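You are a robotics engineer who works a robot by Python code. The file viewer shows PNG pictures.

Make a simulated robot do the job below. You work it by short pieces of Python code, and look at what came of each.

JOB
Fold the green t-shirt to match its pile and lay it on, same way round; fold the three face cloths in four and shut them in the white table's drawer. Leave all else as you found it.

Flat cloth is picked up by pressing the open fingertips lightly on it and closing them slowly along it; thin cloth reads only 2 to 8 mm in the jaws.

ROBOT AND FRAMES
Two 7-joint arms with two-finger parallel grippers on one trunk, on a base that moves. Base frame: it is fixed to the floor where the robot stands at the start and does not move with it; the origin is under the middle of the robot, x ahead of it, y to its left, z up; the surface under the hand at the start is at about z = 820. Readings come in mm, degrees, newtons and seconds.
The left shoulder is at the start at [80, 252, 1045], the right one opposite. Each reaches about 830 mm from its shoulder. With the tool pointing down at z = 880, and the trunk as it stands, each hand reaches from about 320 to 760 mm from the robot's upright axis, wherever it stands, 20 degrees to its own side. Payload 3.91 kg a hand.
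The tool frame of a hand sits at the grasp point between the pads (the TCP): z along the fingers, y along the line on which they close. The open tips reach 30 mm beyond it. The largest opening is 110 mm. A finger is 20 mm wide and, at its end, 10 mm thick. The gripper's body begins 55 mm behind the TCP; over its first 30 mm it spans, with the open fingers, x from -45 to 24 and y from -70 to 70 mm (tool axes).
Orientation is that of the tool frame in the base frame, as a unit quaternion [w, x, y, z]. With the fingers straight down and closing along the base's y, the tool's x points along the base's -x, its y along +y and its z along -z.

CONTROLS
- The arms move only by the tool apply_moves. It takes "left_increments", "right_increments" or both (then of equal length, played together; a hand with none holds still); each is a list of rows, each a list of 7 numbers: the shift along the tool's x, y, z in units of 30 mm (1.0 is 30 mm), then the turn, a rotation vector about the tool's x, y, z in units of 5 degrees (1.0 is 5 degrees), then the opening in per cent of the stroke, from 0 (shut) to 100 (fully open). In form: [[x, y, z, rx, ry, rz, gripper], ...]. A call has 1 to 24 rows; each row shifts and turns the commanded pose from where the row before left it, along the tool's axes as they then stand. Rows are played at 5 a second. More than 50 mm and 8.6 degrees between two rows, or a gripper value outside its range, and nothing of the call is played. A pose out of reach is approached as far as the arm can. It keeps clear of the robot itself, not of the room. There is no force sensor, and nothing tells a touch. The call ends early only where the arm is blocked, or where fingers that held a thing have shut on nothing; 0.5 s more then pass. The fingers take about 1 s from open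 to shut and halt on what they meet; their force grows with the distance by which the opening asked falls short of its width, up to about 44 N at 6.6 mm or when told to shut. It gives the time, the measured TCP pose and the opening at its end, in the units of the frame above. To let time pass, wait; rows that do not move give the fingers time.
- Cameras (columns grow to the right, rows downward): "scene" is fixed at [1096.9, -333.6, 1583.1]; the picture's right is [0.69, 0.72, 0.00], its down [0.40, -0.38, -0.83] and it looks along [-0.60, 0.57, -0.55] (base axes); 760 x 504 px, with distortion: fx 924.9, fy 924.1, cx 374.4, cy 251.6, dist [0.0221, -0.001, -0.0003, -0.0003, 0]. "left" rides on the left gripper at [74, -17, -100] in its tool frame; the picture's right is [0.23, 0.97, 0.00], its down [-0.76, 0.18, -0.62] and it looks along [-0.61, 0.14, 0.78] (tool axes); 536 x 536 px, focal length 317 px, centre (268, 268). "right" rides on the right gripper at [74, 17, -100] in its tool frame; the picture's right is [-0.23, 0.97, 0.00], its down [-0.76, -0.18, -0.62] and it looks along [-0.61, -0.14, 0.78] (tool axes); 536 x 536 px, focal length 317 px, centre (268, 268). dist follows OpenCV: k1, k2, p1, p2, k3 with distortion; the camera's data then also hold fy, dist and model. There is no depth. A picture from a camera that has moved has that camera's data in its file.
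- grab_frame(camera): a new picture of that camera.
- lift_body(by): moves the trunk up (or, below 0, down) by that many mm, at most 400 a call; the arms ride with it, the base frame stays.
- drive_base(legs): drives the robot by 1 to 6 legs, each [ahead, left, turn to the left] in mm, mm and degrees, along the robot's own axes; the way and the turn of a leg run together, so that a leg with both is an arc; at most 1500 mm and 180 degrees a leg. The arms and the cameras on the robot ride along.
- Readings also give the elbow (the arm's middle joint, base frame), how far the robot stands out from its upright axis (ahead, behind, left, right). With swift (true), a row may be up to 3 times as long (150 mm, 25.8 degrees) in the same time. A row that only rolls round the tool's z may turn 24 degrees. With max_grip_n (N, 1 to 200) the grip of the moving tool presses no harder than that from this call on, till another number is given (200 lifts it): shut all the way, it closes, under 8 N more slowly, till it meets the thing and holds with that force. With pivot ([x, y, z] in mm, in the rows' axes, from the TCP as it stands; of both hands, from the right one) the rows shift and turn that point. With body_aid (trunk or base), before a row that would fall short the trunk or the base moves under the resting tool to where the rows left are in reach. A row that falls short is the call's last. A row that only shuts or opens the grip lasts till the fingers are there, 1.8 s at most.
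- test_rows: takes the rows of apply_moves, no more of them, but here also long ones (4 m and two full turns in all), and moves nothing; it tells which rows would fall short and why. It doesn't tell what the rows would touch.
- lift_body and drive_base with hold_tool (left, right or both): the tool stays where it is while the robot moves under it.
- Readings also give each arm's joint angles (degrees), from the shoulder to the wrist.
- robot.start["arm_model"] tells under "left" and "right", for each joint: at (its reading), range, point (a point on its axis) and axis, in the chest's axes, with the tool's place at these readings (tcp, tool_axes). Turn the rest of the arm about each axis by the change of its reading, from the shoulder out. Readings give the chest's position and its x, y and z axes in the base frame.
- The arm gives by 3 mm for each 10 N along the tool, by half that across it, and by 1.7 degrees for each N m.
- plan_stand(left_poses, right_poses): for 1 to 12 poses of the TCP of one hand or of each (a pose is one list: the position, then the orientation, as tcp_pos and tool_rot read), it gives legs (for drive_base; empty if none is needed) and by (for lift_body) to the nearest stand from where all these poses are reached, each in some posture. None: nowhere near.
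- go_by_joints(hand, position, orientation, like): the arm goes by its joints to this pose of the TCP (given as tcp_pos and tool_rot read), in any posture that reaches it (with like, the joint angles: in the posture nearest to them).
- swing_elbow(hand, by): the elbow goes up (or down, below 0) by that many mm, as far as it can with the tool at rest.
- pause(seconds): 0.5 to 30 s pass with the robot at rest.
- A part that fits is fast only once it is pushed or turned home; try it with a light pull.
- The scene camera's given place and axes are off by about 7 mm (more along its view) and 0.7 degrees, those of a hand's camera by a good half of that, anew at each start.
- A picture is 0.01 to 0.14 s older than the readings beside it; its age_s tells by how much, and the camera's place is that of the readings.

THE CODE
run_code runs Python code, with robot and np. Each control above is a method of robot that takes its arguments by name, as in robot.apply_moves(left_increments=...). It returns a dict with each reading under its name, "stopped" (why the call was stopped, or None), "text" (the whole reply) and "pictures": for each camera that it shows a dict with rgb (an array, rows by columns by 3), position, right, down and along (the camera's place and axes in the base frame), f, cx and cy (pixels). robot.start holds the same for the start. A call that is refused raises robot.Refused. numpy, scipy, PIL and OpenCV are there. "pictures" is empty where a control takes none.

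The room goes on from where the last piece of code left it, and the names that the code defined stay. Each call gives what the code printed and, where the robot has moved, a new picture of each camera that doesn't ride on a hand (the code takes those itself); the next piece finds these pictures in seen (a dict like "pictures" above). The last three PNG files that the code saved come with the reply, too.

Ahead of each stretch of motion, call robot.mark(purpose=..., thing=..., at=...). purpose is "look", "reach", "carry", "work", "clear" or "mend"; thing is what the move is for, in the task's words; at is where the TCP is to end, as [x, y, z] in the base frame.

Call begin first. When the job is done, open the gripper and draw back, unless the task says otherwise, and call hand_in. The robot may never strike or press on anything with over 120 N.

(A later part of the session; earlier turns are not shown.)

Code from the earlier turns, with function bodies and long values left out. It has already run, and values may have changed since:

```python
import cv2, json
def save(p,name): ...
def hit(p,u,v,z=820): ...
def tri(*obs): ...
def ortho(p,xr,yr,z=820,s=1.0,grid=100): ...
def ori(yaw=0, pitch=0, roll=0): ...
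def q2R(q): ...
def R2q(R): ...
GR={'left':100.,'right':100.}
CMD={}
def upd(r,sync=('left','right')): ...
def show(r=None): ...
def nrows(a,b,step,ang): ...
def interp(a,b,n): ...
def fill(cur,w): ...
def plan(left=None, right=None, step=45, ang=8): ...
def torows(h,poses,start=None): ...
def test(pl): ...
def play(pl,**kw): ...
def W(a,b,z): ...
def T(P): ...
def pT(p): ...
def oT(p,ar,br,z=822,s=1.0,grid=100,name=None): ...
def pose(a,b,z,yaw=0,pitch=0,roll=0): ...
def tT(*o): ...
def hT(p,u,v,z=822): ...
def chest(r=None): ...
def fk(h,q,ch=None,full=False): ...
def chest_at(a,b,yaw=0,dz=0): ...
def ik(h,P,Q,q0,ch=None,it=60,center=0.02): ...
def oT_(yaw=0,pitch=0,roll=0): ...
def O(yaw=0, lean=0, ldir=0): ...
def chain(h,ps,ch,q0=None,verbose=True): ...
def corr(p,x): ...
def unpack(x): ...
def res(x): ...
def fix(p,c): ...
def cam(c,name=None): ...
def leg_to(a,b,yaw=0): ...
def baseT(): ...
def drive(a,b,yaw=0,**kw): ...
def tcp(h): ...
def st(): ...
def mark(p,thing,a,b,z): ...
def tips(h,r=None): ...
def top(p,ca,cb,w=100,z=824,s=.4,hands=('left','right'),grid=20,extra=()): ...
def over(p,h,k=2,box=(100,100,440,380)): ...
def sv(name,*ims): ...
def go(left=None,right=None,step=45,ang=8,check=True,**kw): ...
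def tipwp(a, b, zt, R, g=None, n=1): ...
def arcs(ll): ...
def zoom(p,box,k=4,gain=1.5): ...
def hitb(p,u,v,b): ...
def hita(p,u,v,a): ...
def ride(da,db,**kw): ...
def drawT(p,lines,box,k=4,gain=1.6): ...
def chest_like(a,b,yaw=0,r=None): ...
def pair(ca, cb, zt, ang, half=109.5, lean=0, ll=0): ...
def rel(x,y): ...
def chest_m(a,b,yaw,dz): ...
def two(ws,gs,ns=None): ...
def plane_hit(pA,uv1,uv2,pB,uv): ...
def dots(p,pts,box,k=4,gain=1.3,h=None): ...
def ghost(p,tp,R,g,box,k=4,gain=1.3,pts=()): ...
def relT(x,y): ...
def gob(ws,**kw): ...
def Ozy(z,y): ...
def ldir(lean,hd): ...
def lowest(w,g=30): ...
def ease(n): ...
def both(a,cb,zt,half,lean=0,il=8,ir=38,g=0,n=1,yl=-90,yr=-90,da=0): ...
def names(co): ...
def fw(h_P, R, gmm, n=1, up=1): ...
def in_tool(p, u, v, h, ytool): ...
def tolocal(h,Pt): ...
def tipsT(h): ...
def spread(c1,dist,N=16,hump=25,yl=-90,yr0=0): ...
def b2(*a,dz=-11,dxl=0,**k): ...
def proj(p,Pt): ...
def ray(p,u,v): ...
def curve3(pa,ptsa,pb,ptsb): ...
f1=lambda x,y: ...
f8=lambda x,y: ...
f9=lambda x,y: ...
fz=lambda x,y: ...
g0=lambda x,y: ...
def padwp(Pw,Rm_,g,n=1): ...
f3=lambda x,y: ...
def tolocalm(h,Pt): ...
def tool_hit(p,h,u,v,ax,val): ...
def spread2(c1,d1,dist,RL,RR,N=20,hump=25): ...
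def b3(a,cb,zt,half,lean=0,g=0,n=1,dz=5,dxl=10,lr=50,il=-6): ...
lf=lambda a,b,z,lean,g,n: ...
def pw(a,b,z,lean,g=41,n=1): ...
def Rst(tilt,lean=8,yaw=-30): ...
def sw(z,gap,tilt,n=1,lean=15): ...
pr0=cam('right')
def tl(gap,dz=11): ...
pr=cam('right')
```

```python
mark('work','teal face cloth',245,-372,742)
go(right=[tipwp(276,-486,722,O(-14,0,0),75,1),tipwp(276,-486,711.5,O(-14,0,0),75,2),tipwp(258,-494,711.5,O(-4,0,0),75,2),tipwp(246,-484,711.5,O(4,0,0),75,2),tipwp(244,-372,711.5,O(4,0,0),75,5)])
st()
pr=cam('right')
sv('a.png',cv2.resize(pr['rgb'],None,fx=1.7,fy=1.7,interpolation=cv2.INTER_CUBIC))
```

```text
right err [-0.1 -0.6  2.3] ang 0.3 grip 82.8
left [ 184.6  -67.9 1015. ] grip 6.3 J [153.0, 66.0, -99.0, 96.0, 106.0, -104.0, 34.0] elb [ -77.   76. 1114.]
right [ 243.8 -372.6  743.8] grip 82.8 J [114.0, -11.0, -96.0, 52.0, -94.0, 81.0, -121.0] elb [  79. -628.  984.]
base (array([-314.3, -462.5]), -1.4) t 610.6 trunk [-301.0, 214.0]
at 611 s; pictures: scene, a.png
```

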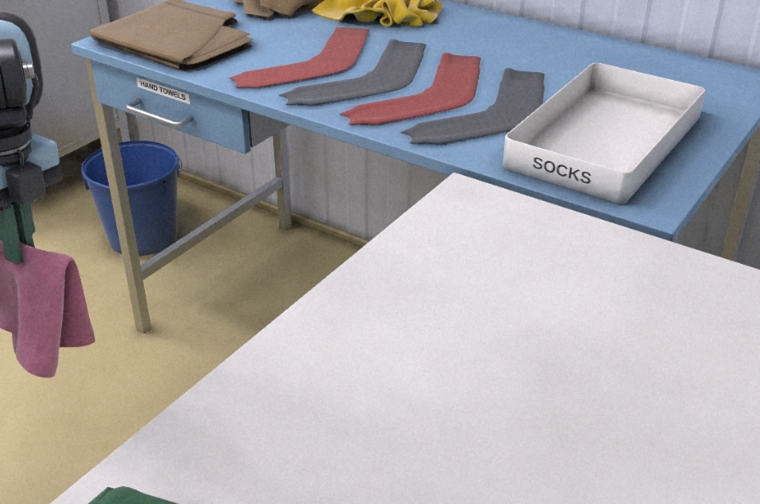

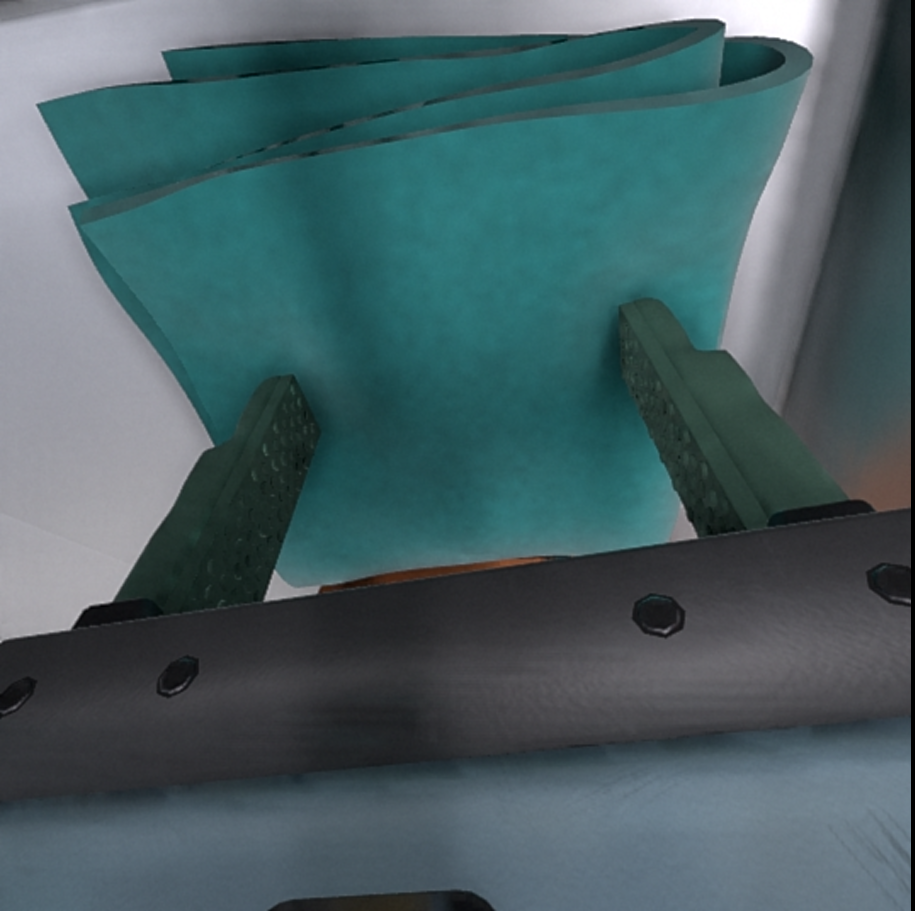

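```python
mark('clear','teal face cloth',146,-867,1015)
go(right=[tipwp(244,-373,740,O(4,0,0),75,1),tipwp(235,-420,850,O(0,0,0),75),tipwp(225,-520,905,O(-8,0,0),70)])
pr=cam('right')
sv('a.png',cv2.resize(pr['rgb'],None,fx=1.7,fy=1.7,interpolation=cv2.INTER_CUBIC))
sv('b.png',top(pr,300,-470,w=200,z=708,s=.45,hands=()))
st()
pl_=cam('left'); ps=cam('scene')
sv('c.png',zoom(pl_,(170,10,420,260),3,1.2),zoom(ps,(0,200,150,400),4,1.2))
```

```text
right err [ 0.1 -1.1  1. ] ang 0.3 grip 76.8
left [ 184.8  -67.7 1014.7] grip 6.3 J [153.0, 66.0, -99.0, 96.0, 106.0, -104.0, 34.0] elb [ -77.   76. 1114.]
right [ 224.8 -521.1  936. ] grip 76.8 J [132.0, 17.0, -86.0, 86.0, -83.0, 96.0, -104.0] elb [  83. -793. 1087.]
base (array([-314.3, -462.5]), -1.3) t 613.2 trunk [-301.0, 214.0]
at 615 s; pictures: scene, a.png, b.png, c.png
```

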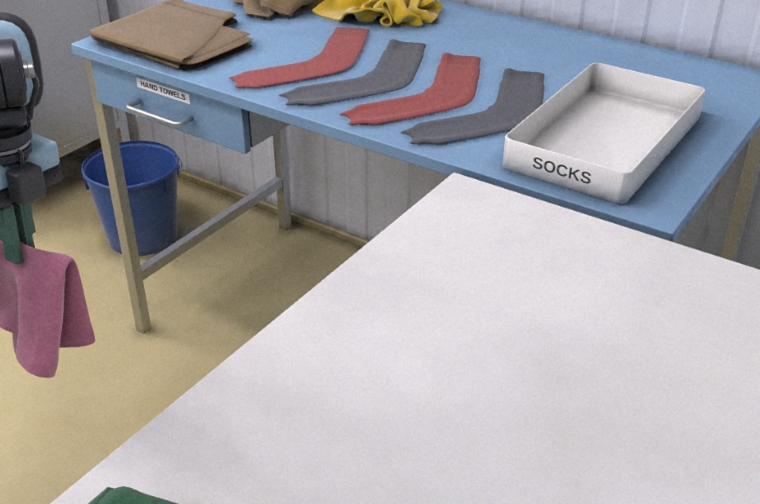

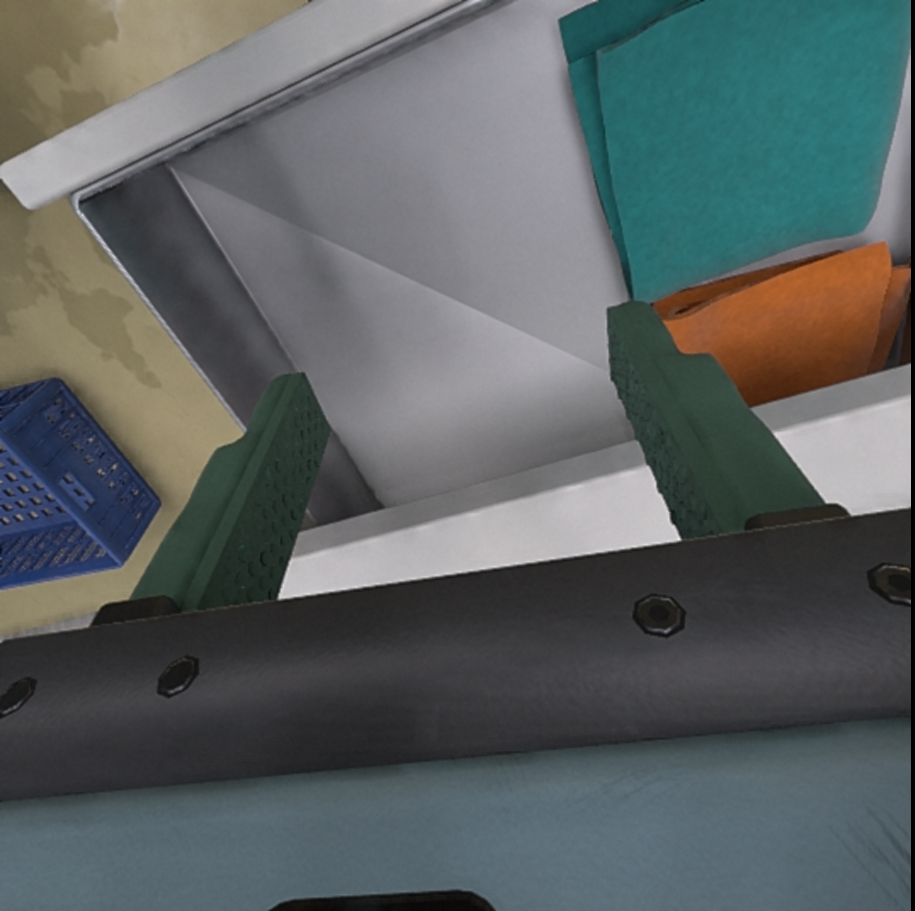

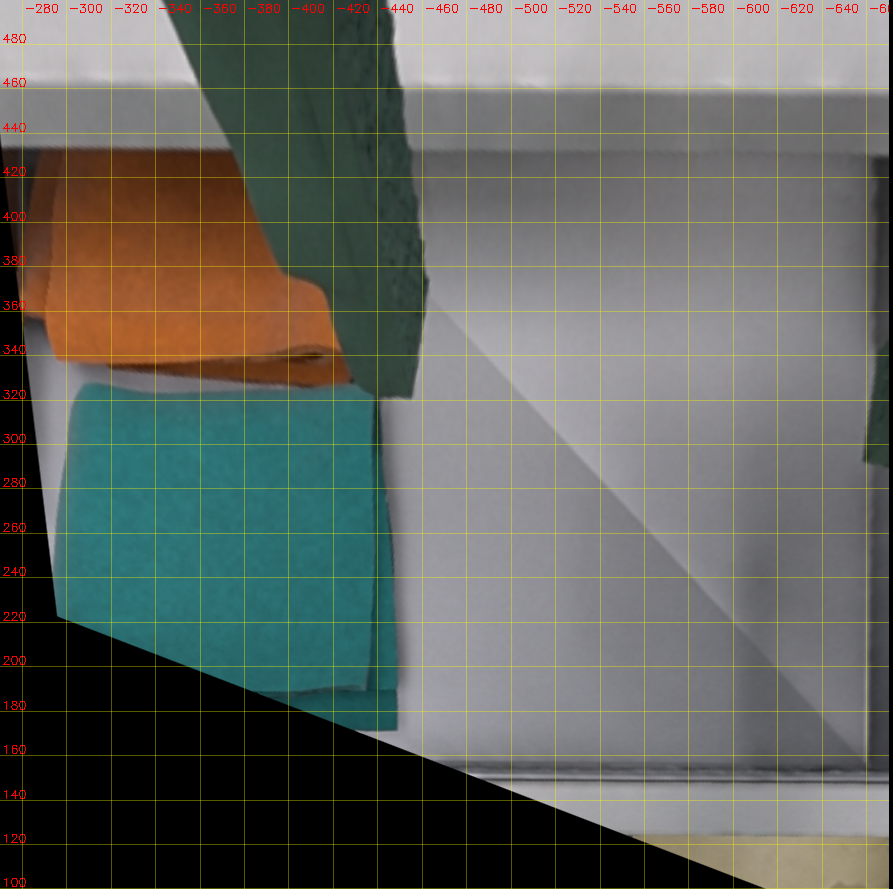

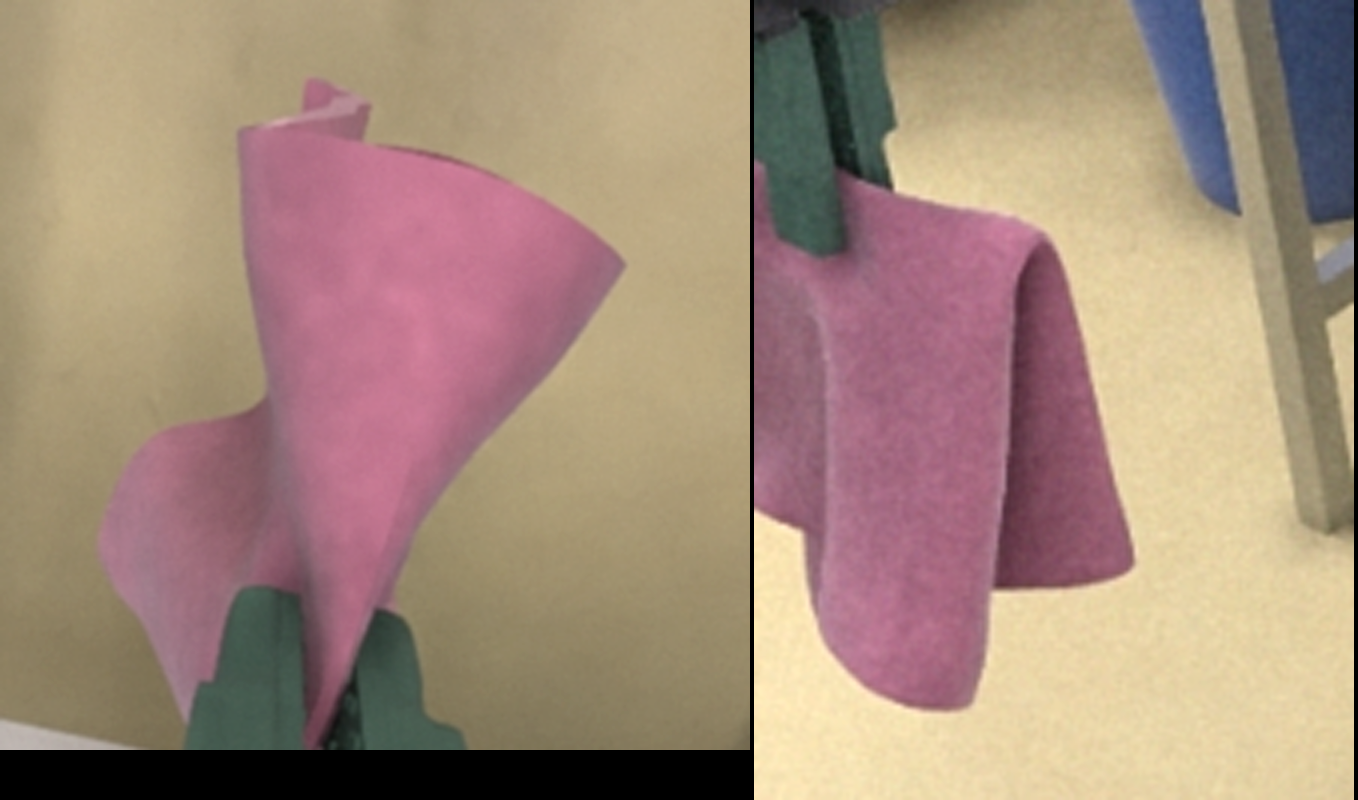

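```python
L=[tipwp(205,-230,990,O(0,10,-90),0),tipwp(240,-560,982,O(0,27,-90),0),tipwp(265,-672,968,O(0,42,-90),0),tipwp(271,-722,945,O(0,46,-90),0),tipwp(271,-724,905,O(0,45,-90),0)]
Rp=O(-90,20,30)
Rr=[(W(190,-700,985),O(-45,10,30),40),(W(146,-867,1015),Rp,32),(W(146,-867,1015),Rp,32),(W(146,-867,1015),Rp,32),(W(146,-867,1015),Rp,32)]
test(plan(left=L)); test(plan(right=Rr)); test(plan(left=L,right=Rr))
print(GR)
```

```text
left hand would fall short: row 10, 11, 12, 13, 14, 15, 16, 17 (row 10: the arm would meet the other arm; short by 16.0 mm and 1.0 degrees; no clear posture reaches the last pose from here; it does with the base 100.0 mm ahead and 0.0 to the left and the trunk moved by 150.0; with body_aid the robot looks for a place from which the rows are in reach)
every row is in reach
every row is in reach
{'left': 0.0, 'right': 70.0}
at 615 s; pictures: scene
```

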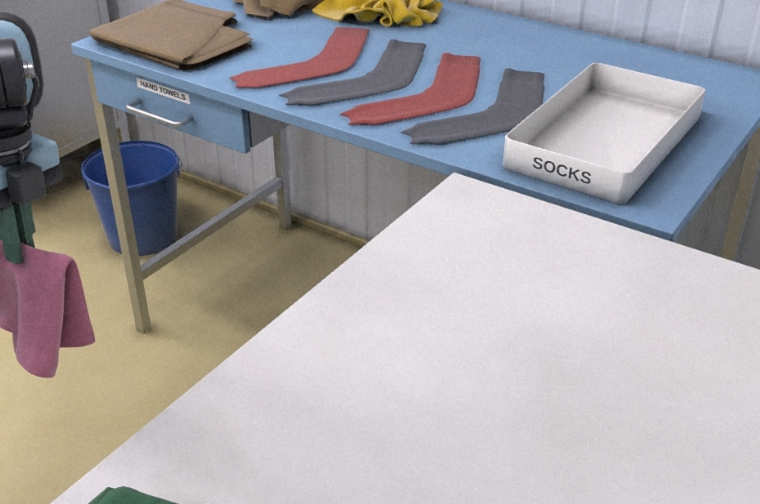

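```python
mark('carry','pink face cloth',271,-490,740)
go(left=L,right=Rr,step=35)
robot.pause(seconds=0.8)
st()
pl_=cam('left'); pr=cam('right')
sv('a.png',cv2.resize(pl_['rgb'],None,fx=1.4,fy=1.4,interpolation=cv2.INTER_CUBIC),cv2.resize(pr['rgb'],None,fx=1.4,fy=1.4,interpolation=cv2.INTER_CUBIC))
```

```text
left err [-1.   1.1 -0. ] ang 0.2 grip 6.0
right err [ 0.  -0.5  0.2] ang 0.2 grip 34.8
left [ 270.3 -701.5  926.2] grip 6.0 J [124.0, -12.0, -87.0, 46.0, 115.0, -55.0, 51.0] elb [  88. -319. 1047.]
right [ 145.9 -867.5 1015.2] grip 34.8 J [137.0, 79.0, -77.0, 113.0, -79.0, 93.0, -55.0] elb [ -156. -1039.  1068.]
base (array([-314.3, -462.5]), -1.4) t 620.7 trunk [-301.0, 214.0]
at 623 s; pictures: scene, a.png
```

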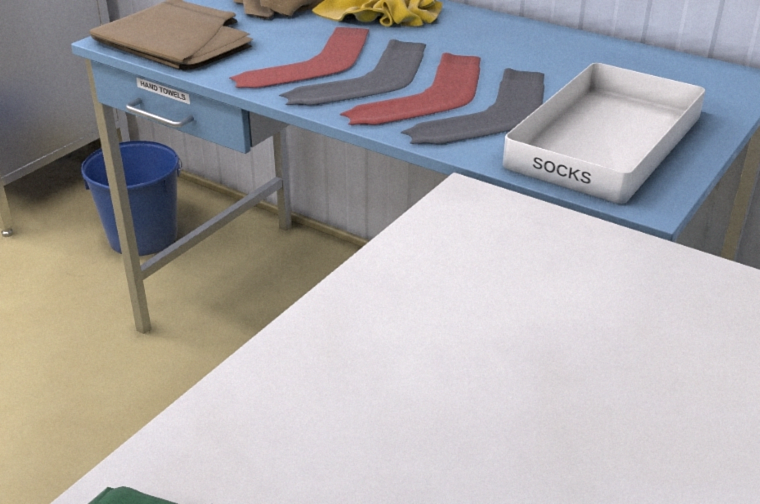

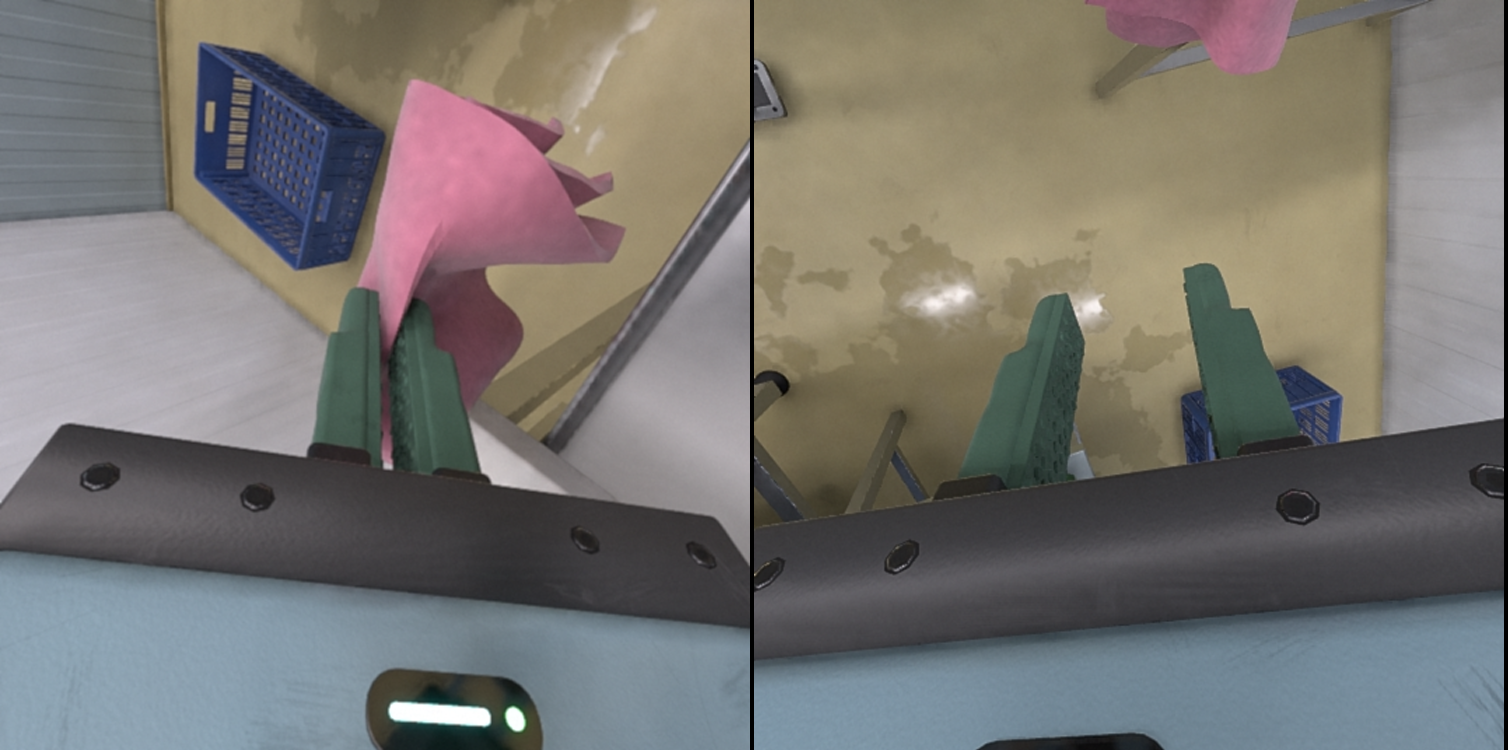

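```python
R45=O(0,45,-90)
go(left=[tipwp(271,-722,855,R45,0,2),tipwp(271,-703,822,R45,0,2),tipwp(271,-660,806,R45,0,3),tipwp(271,-625,786,R45,0,3)])
st()
pl_=cam('left'); pr=cam('right')
sv('a.png',cv2.resize(pl_['rgb'],None,fx=1.7,fy=1.7,interpolation=cv2.INTER_CUBIC))
```

```text
left err [-0.6  1.  -0.4] ang 0.2 grip 6.0
left [ 270.6 -602.6  806.8] grip 6.0 J [115.0, 6.0, -94.0, 66.0, 112.0, -44.0, 48.0] elb [ 101. -214.  986.]
right [ 145.9 -867.5 1015.1] grip 34.8 J [137.0, 79.0, -77.0, 113.0, -79.0, 93.0, -55.0] elb [ -156. -1039.  1067.]
base (array([-314.3, -462.5]), -1.4) t 625.6 trunk [-301.0, 214.0]
at 626 s; pictures: scene, a.png
```

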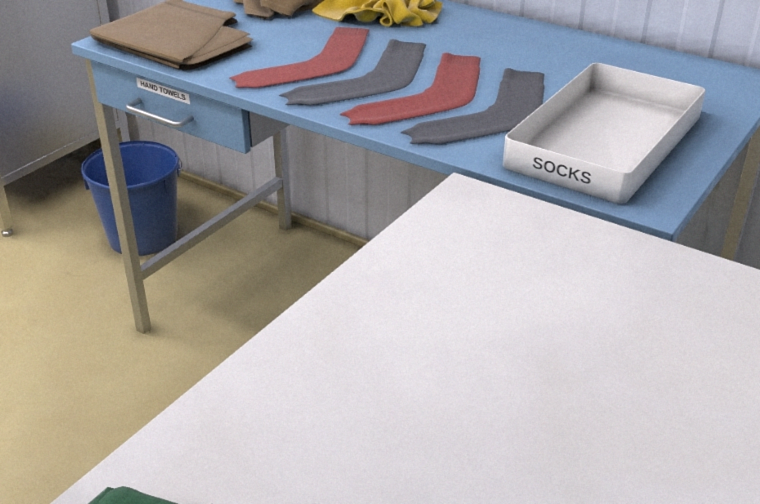

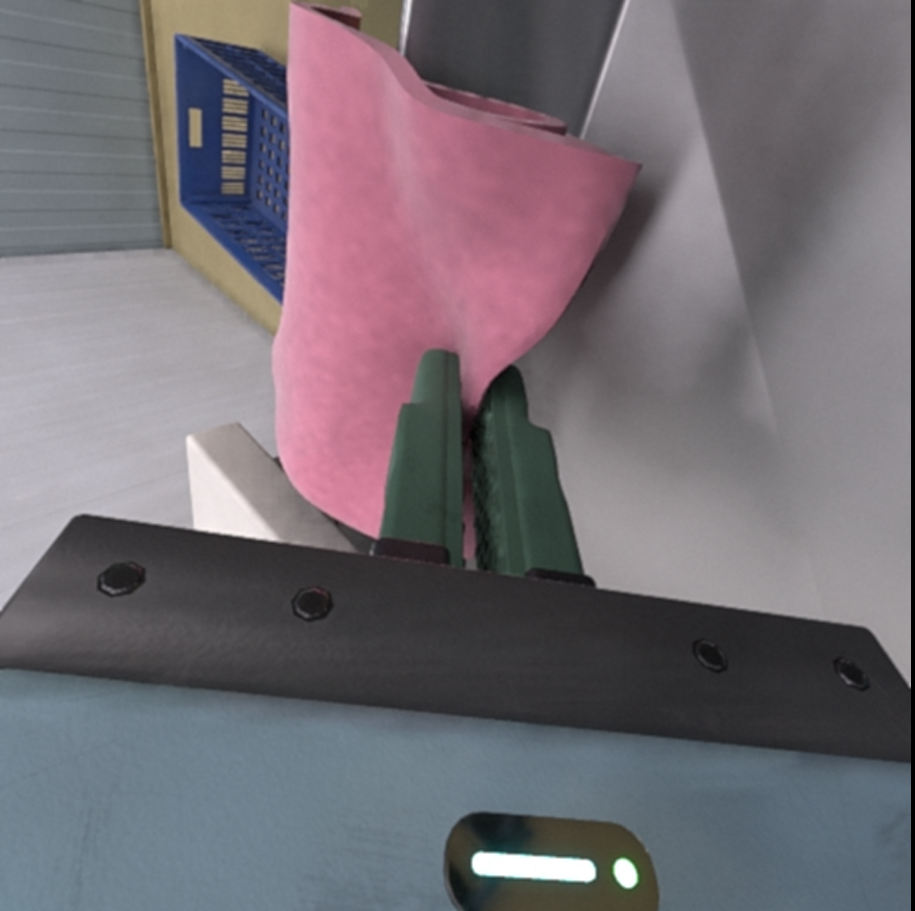

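```python
go(left=[tipwp(271,-587,756,R45,0,3),tipwp(270,-552,733,R45,0,3),tipwp(269,-528,723,R45,0,2)])
st()
pl_=cam('left')
sv('a.png',cv2.resize(pl_['rgb'],None,fx=1.7,fy=1.7,interpolation=cv2.INTER_CUBIC))
```

```text
left err [-1.1  0.8 -0.2] ang 0.2 grip 6.0
left [ 268.1 -505.8  744. ] grip 6.0 J [108.0, 20.0, -94.0, 74.0, 112.0, -43.0, 39.0] elb [  84. -135.  950.]
right [ 146.  -867.5 1015.1] grip 34.8 J [137.0, 79.0, -77.0, 113.0, -79.0, 93.0, -55.0] elb [ -156. -1039.  1067.]
base (array([-314.3, -462.5]), -1.4) t 628.6 trunk [-301.0, 214.0]
at 629 s; pictures: scene, a.png
```

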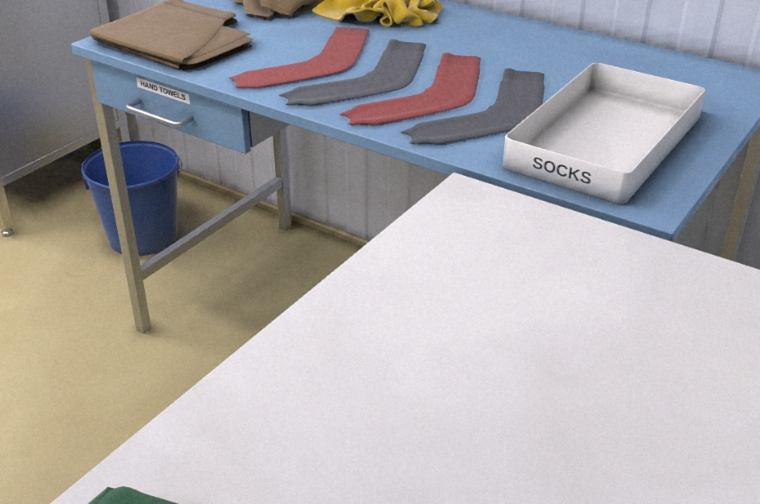

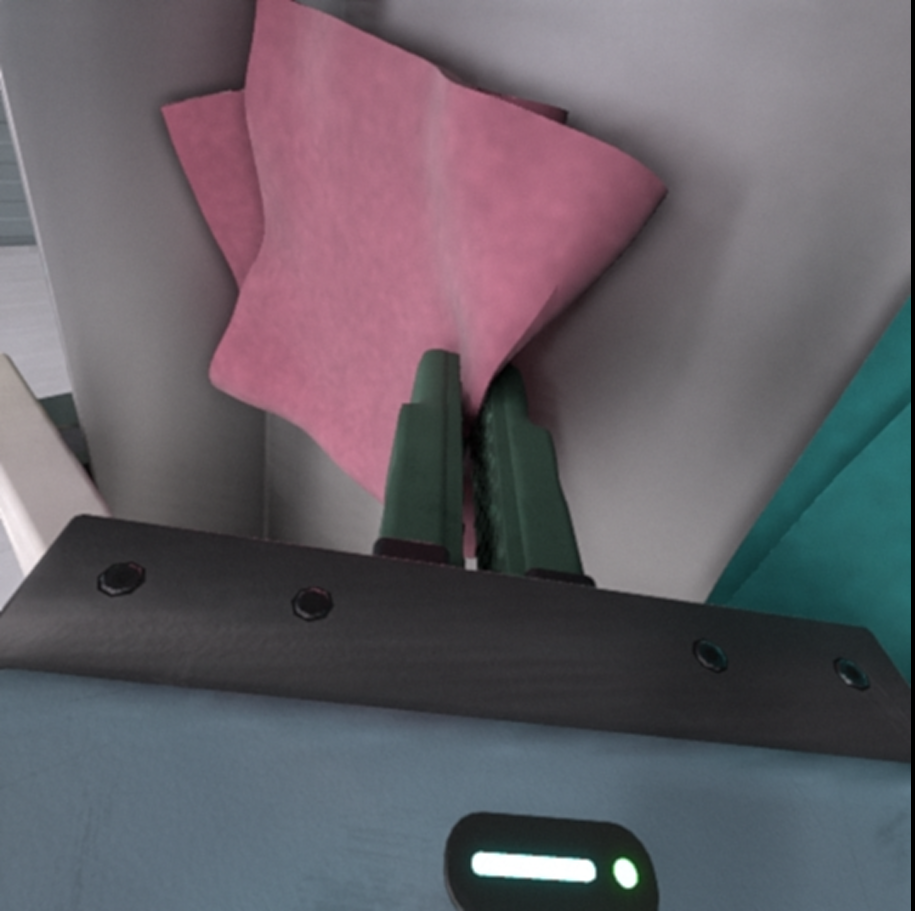

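```python
go(left=[tipwp(268,-486,721,R45,0,4)])
st()
pl_=cam('left')
sv('a.png',cv2.resize(pl_['rgb'],None,fx=1.7,fy=1.7,interpolation=cv2.INTER_CUBIC))
sv('b.png',top(pl_,270,-560,w=130,z=710,s=.33,hands=()))
```

```text
left err [-0.6  0.4 -0.2] ang 0.2 grip 6.0
left [ 267.5 -464.3  742. ] grip 6.0 J [108.0, 26.0, -94.0, 78.0, 114.0, -43.0, 36.0] elb [  74. -101.  952.]
right [ 146.1 -867.4 1015.2] grip 34.8 J [137.0, 79.0, -77.0, 112.0, -79.0, 93.0, -55.0] elb [ -155. -1040.  1067.]
base (array([-314.3, -462.5]), -1.4) t 630.0 trunk [-301.0, 214.0]
at 630 s; pictures: scene, a.png, b.png
```

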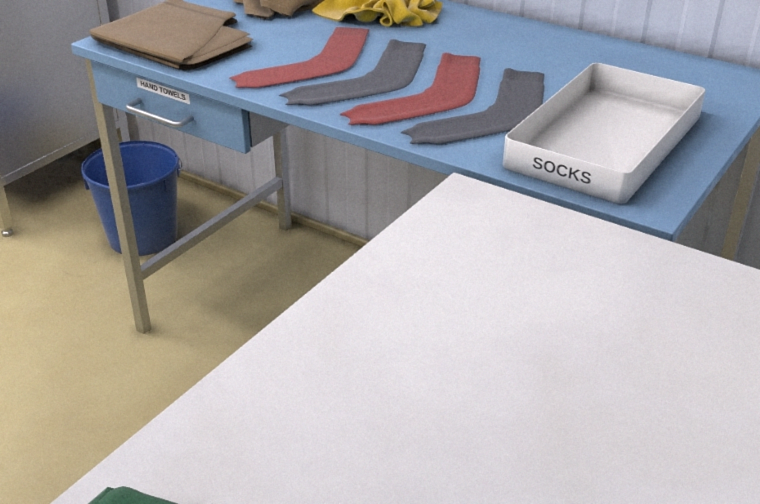

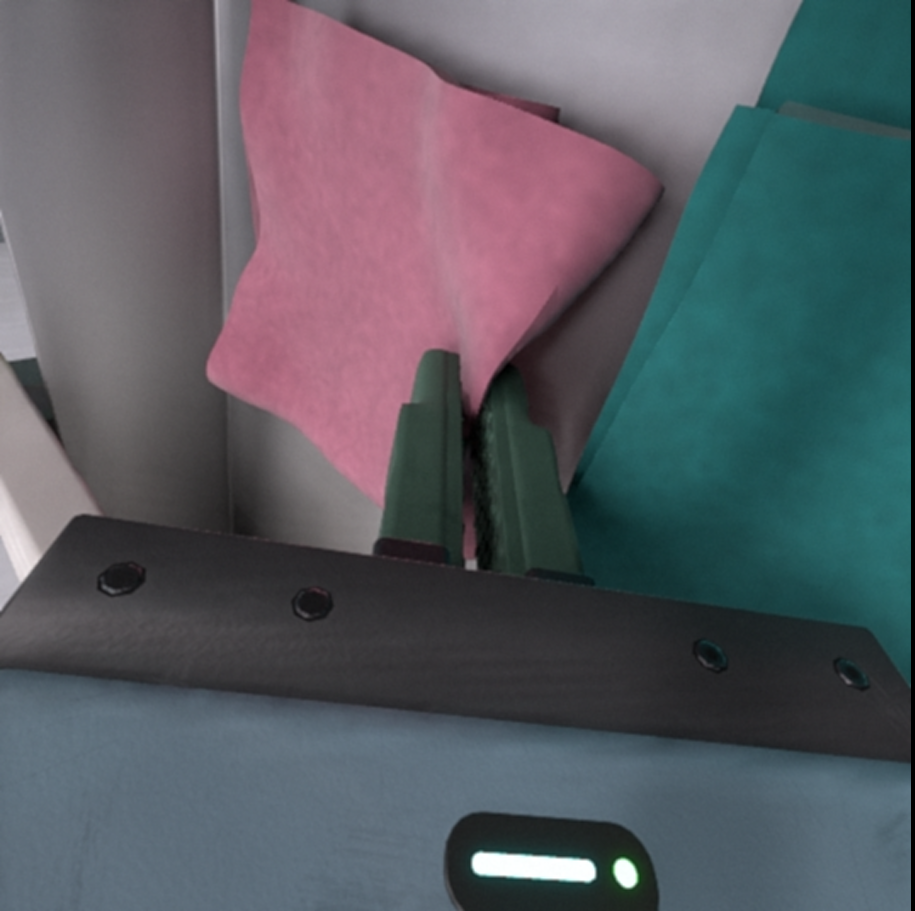

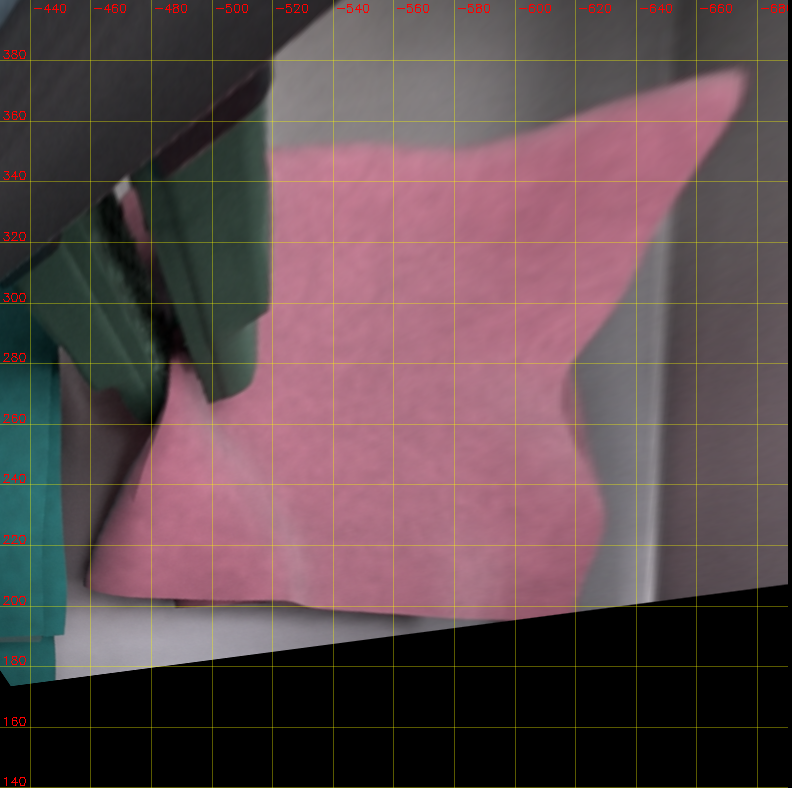

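```python
mark('look','pink face cloth',222,-640,880)
go(right=[(W(190,-760,960),O(-45,8,30),70),(W(222,-640,880),O(0,0,0),95)])
st()
pr=cam('right')
sv('a.png',cv2.resize(pr['rgb'],None,fx=1.8,fy=1.8,interpolation=cv2.INTER_CUBIC))
sv('b.png',top(pr,270,-560,w=130,z=710,s=.33,hands=()))
```

```text
right err [ 0.7 -0.3  0.3] ang 0.1 grip 104.7
left [ 267.7 -464.1  742.3] grip 6.0 J [108.0, 26.0, -94.0, 78.0, 114.0, -43.0, 36.0] elb [  74. -102.  953.]
right [ 222.6 -640.4  880.3] grip 104.7 J [126.0, 36.0, -88.0, 97.0, -88.0, 93.0, -120.0] elb [  46. -892. 1054.]
base (array([-314.3, -462.5]), -1.4) t 632.9 trunk [-301.0, 214.0]
at 633 s; pictures: scene, a.png, b.png
```

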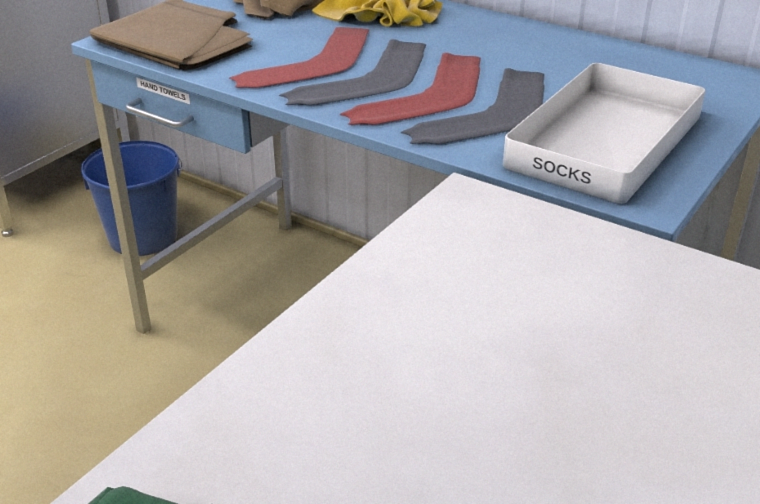

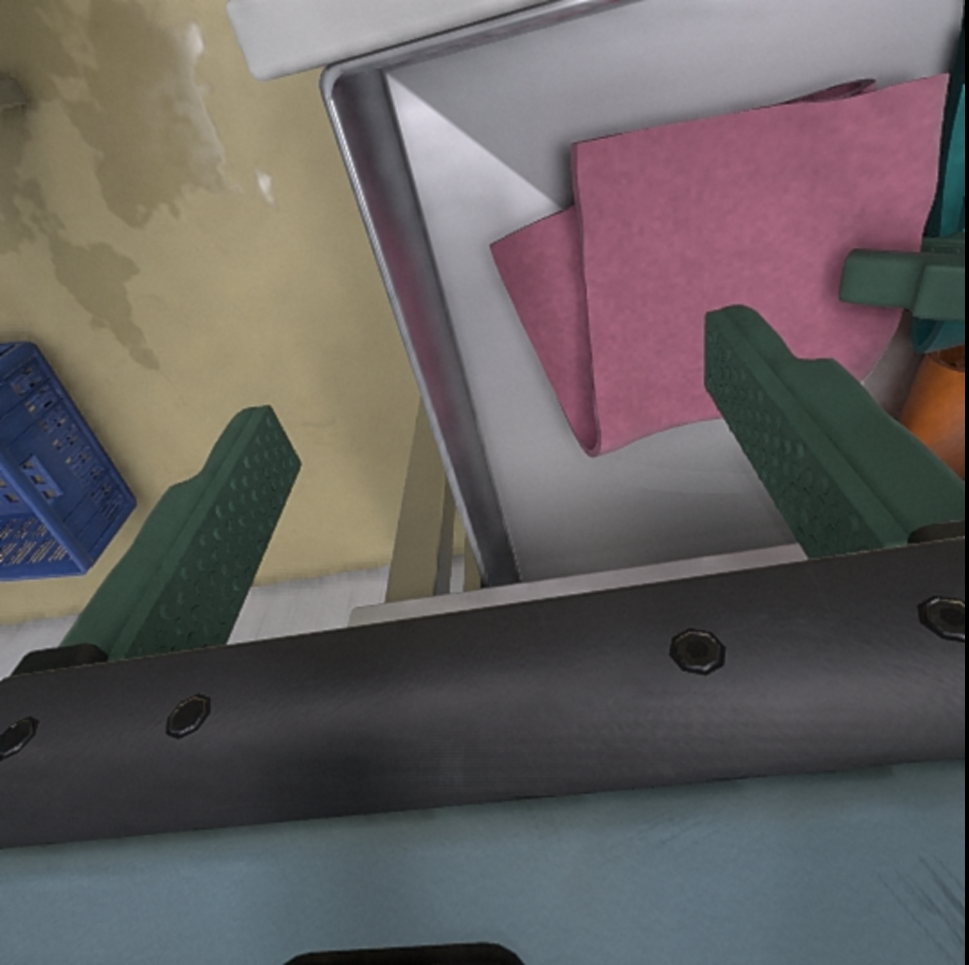

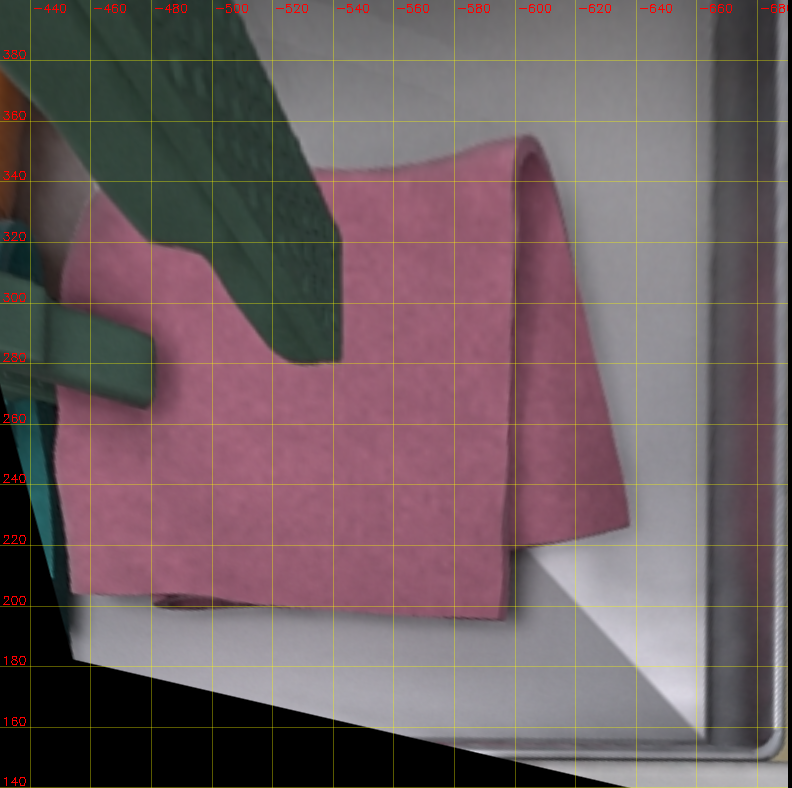

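```python
mark('clear','pink face cloth',225,-190,960)
go(left=[tipwp(268,-485,724,R45,17,3),tipwp(268,-459,741,O(0,44,-90),20,3),tipwp(266,-436,787,O(0,36,-90),25,2),tipwp(250,-350,880,O(0,20,-90),40),tipwp(225,-200,930,O(0,8,-90),60)])
st()
pr=cam('right')
sv('a.png',cv2.resize(pr['rgb'],None,fx=1.8,fy=1.8,interpolation=cv2.INTER_CUBIC))
sv('b.png',top(pr,270,-560,w=130,z=712,s=.33,hands=()))
```

```text
left err [-0.2  0.  -0.3] ang 0.3 grip 66.0
left [ 224.8 -195.8  959.4] grip 66.0 J [145.0, 52.0, -101.0, 97.0, 110.0, -88.0, 46.0] elb [ -11.   29. 1117.]
right [ 222.1 -640.7  880.2] grip 104.7 J [126.0, 36.0, -88.0, 98.0, -88.0, 93.0, -119.0] elb [  44. -893. 1054.]
base (array([-314.3, -462.5]), -1.4) t 637.0 trunk [-301.0, 214.0]
at 637 s; pictures: scene, a.png, b.png
```

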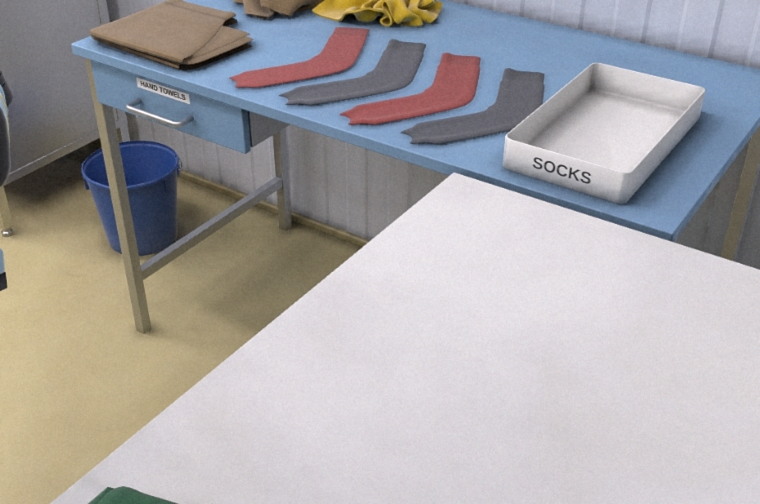

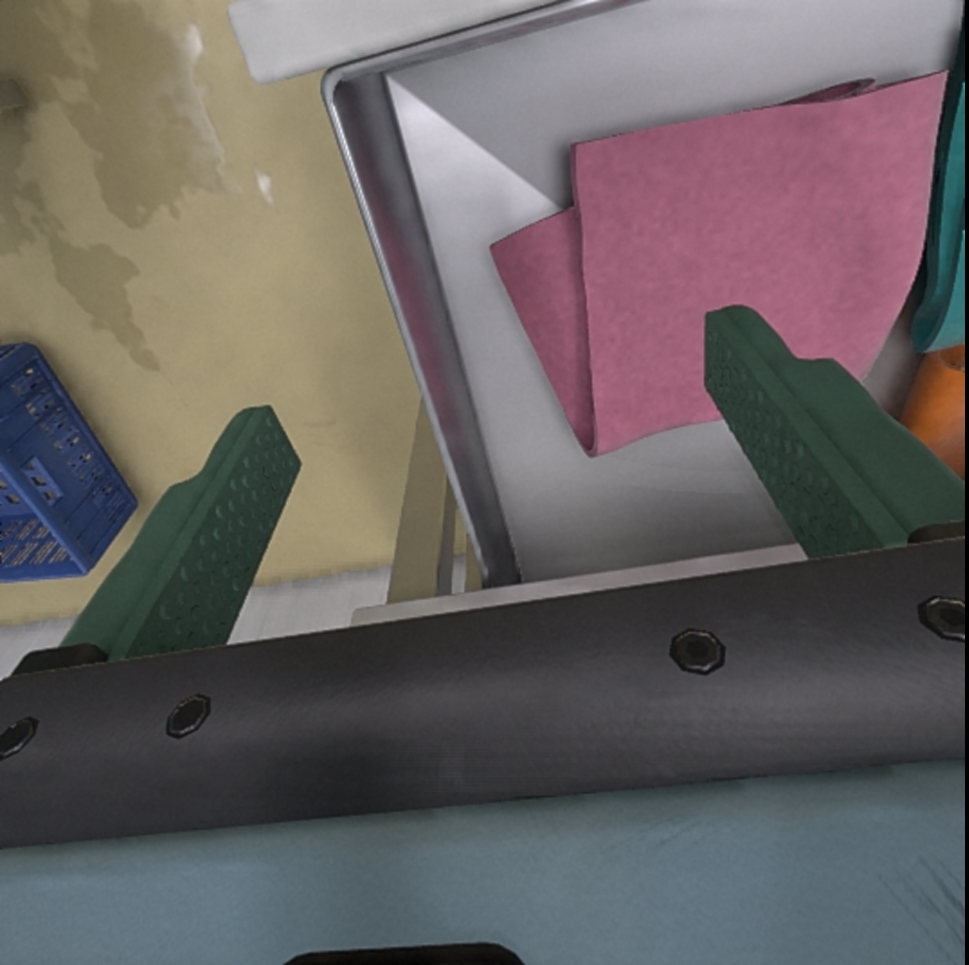

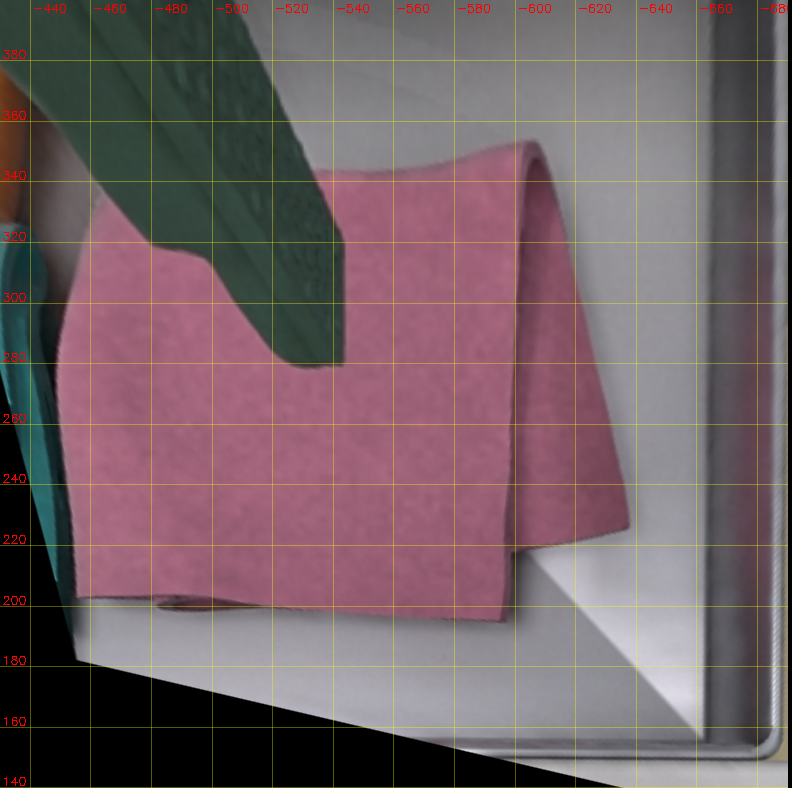

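```python
mark('work','pink face cloth',280,-530,742)
go(right=[pw(226,-560,790,0,50),pw(228,-530,740,0,50),pw(228,-530,712.5,0,50,n=3),pw(255,-531,712.5,9,50,n=2),pw(290,-532,712.5,24,50,n=3)])
st()
pr=cam('right')
sv('a.png',cv2.resize(np.clip(pr['rgb']*1.25,0,255).astype(np.uint8),None,fx=1.8,fy=1.8,interpolation=cv2.INTER_CUBIC))
print(T(pr['position']))
```

```text
right err [0.  0.  1.5] ang 0.1 grip 54.6
left [ 224.6 -195.8  959.5] grip 66.0 J [145.0, 52.0, -101.0, 97.0, 110.0, -89.0, 46.0] elb [ -11.   29. 1117.]
right [ 277.8 -532.   744.7] grip 54.6 J [116.0, 20.0, -100.0, 91.0, -122.0, 71.0, -102.0] elb [  79. -807.  990.]
base (array([-314.3, -462.5]), -1.4) t 640.1 trunk [-301.0, 214.0]
[ 172.04732621 -513.76338905  803.94139863]
at 640 s; pictures: scene, a.png
```

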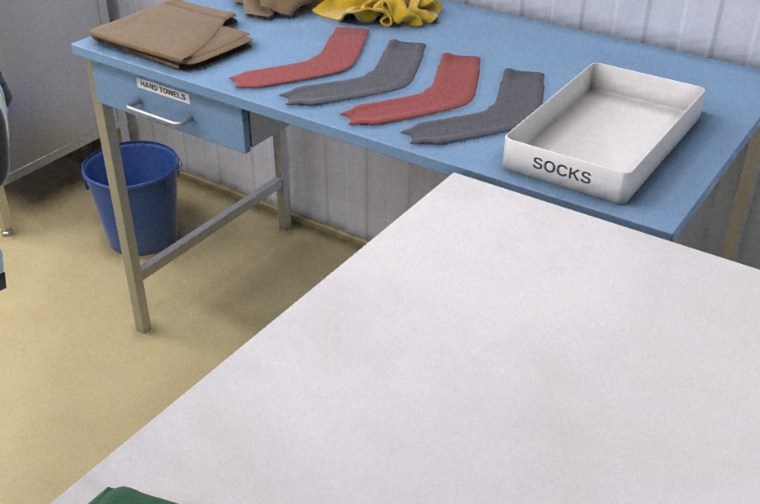

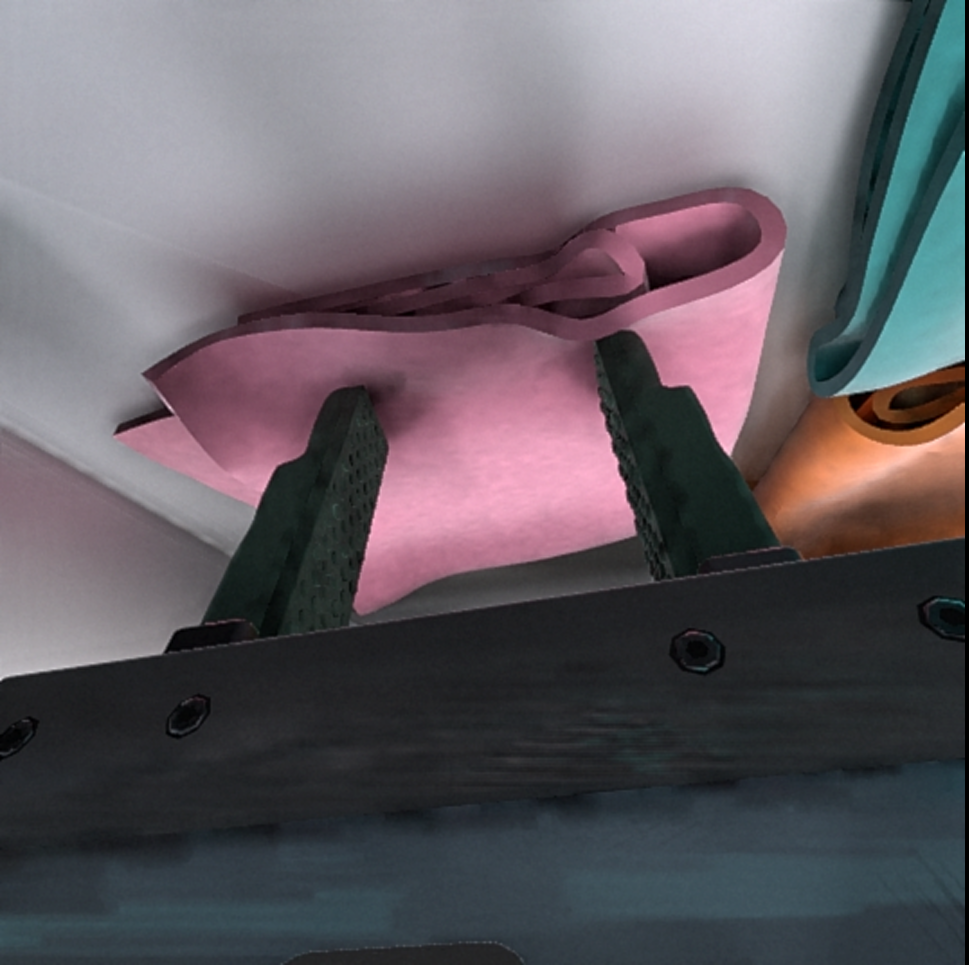

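```python
sv('a.png',zoom(pr,(55,130,265,260),6,1.9))
sv('b.png',zoom(pr,(240,90,450,220),6,1.7))
for nm,(u,v,z) in dict(top=(145,373,712),second=(116,432,705),fourth=(239,316,702),outer=(786,240,713),inner=(645,265,712),innerlow=(600,230,707),outlow=(720,189,702)).items():
    print(nm,hT(pr,u/1.8,v/1.8,z))
```

```text
top [ 262.  -605.8  712. ]
second [ 288.7 -638.4  705. ]
fourth [ 260.8 -582.   702. ]
outer [ 264.1 -462.   713. ]
inner [ 263.3 -489.8  712. ]
innerlow [ 256.2 -498.1  707. ]
outlow [ 257.5 -472.9  702. ]
at 640 s; pictures: a.png, b.png
```

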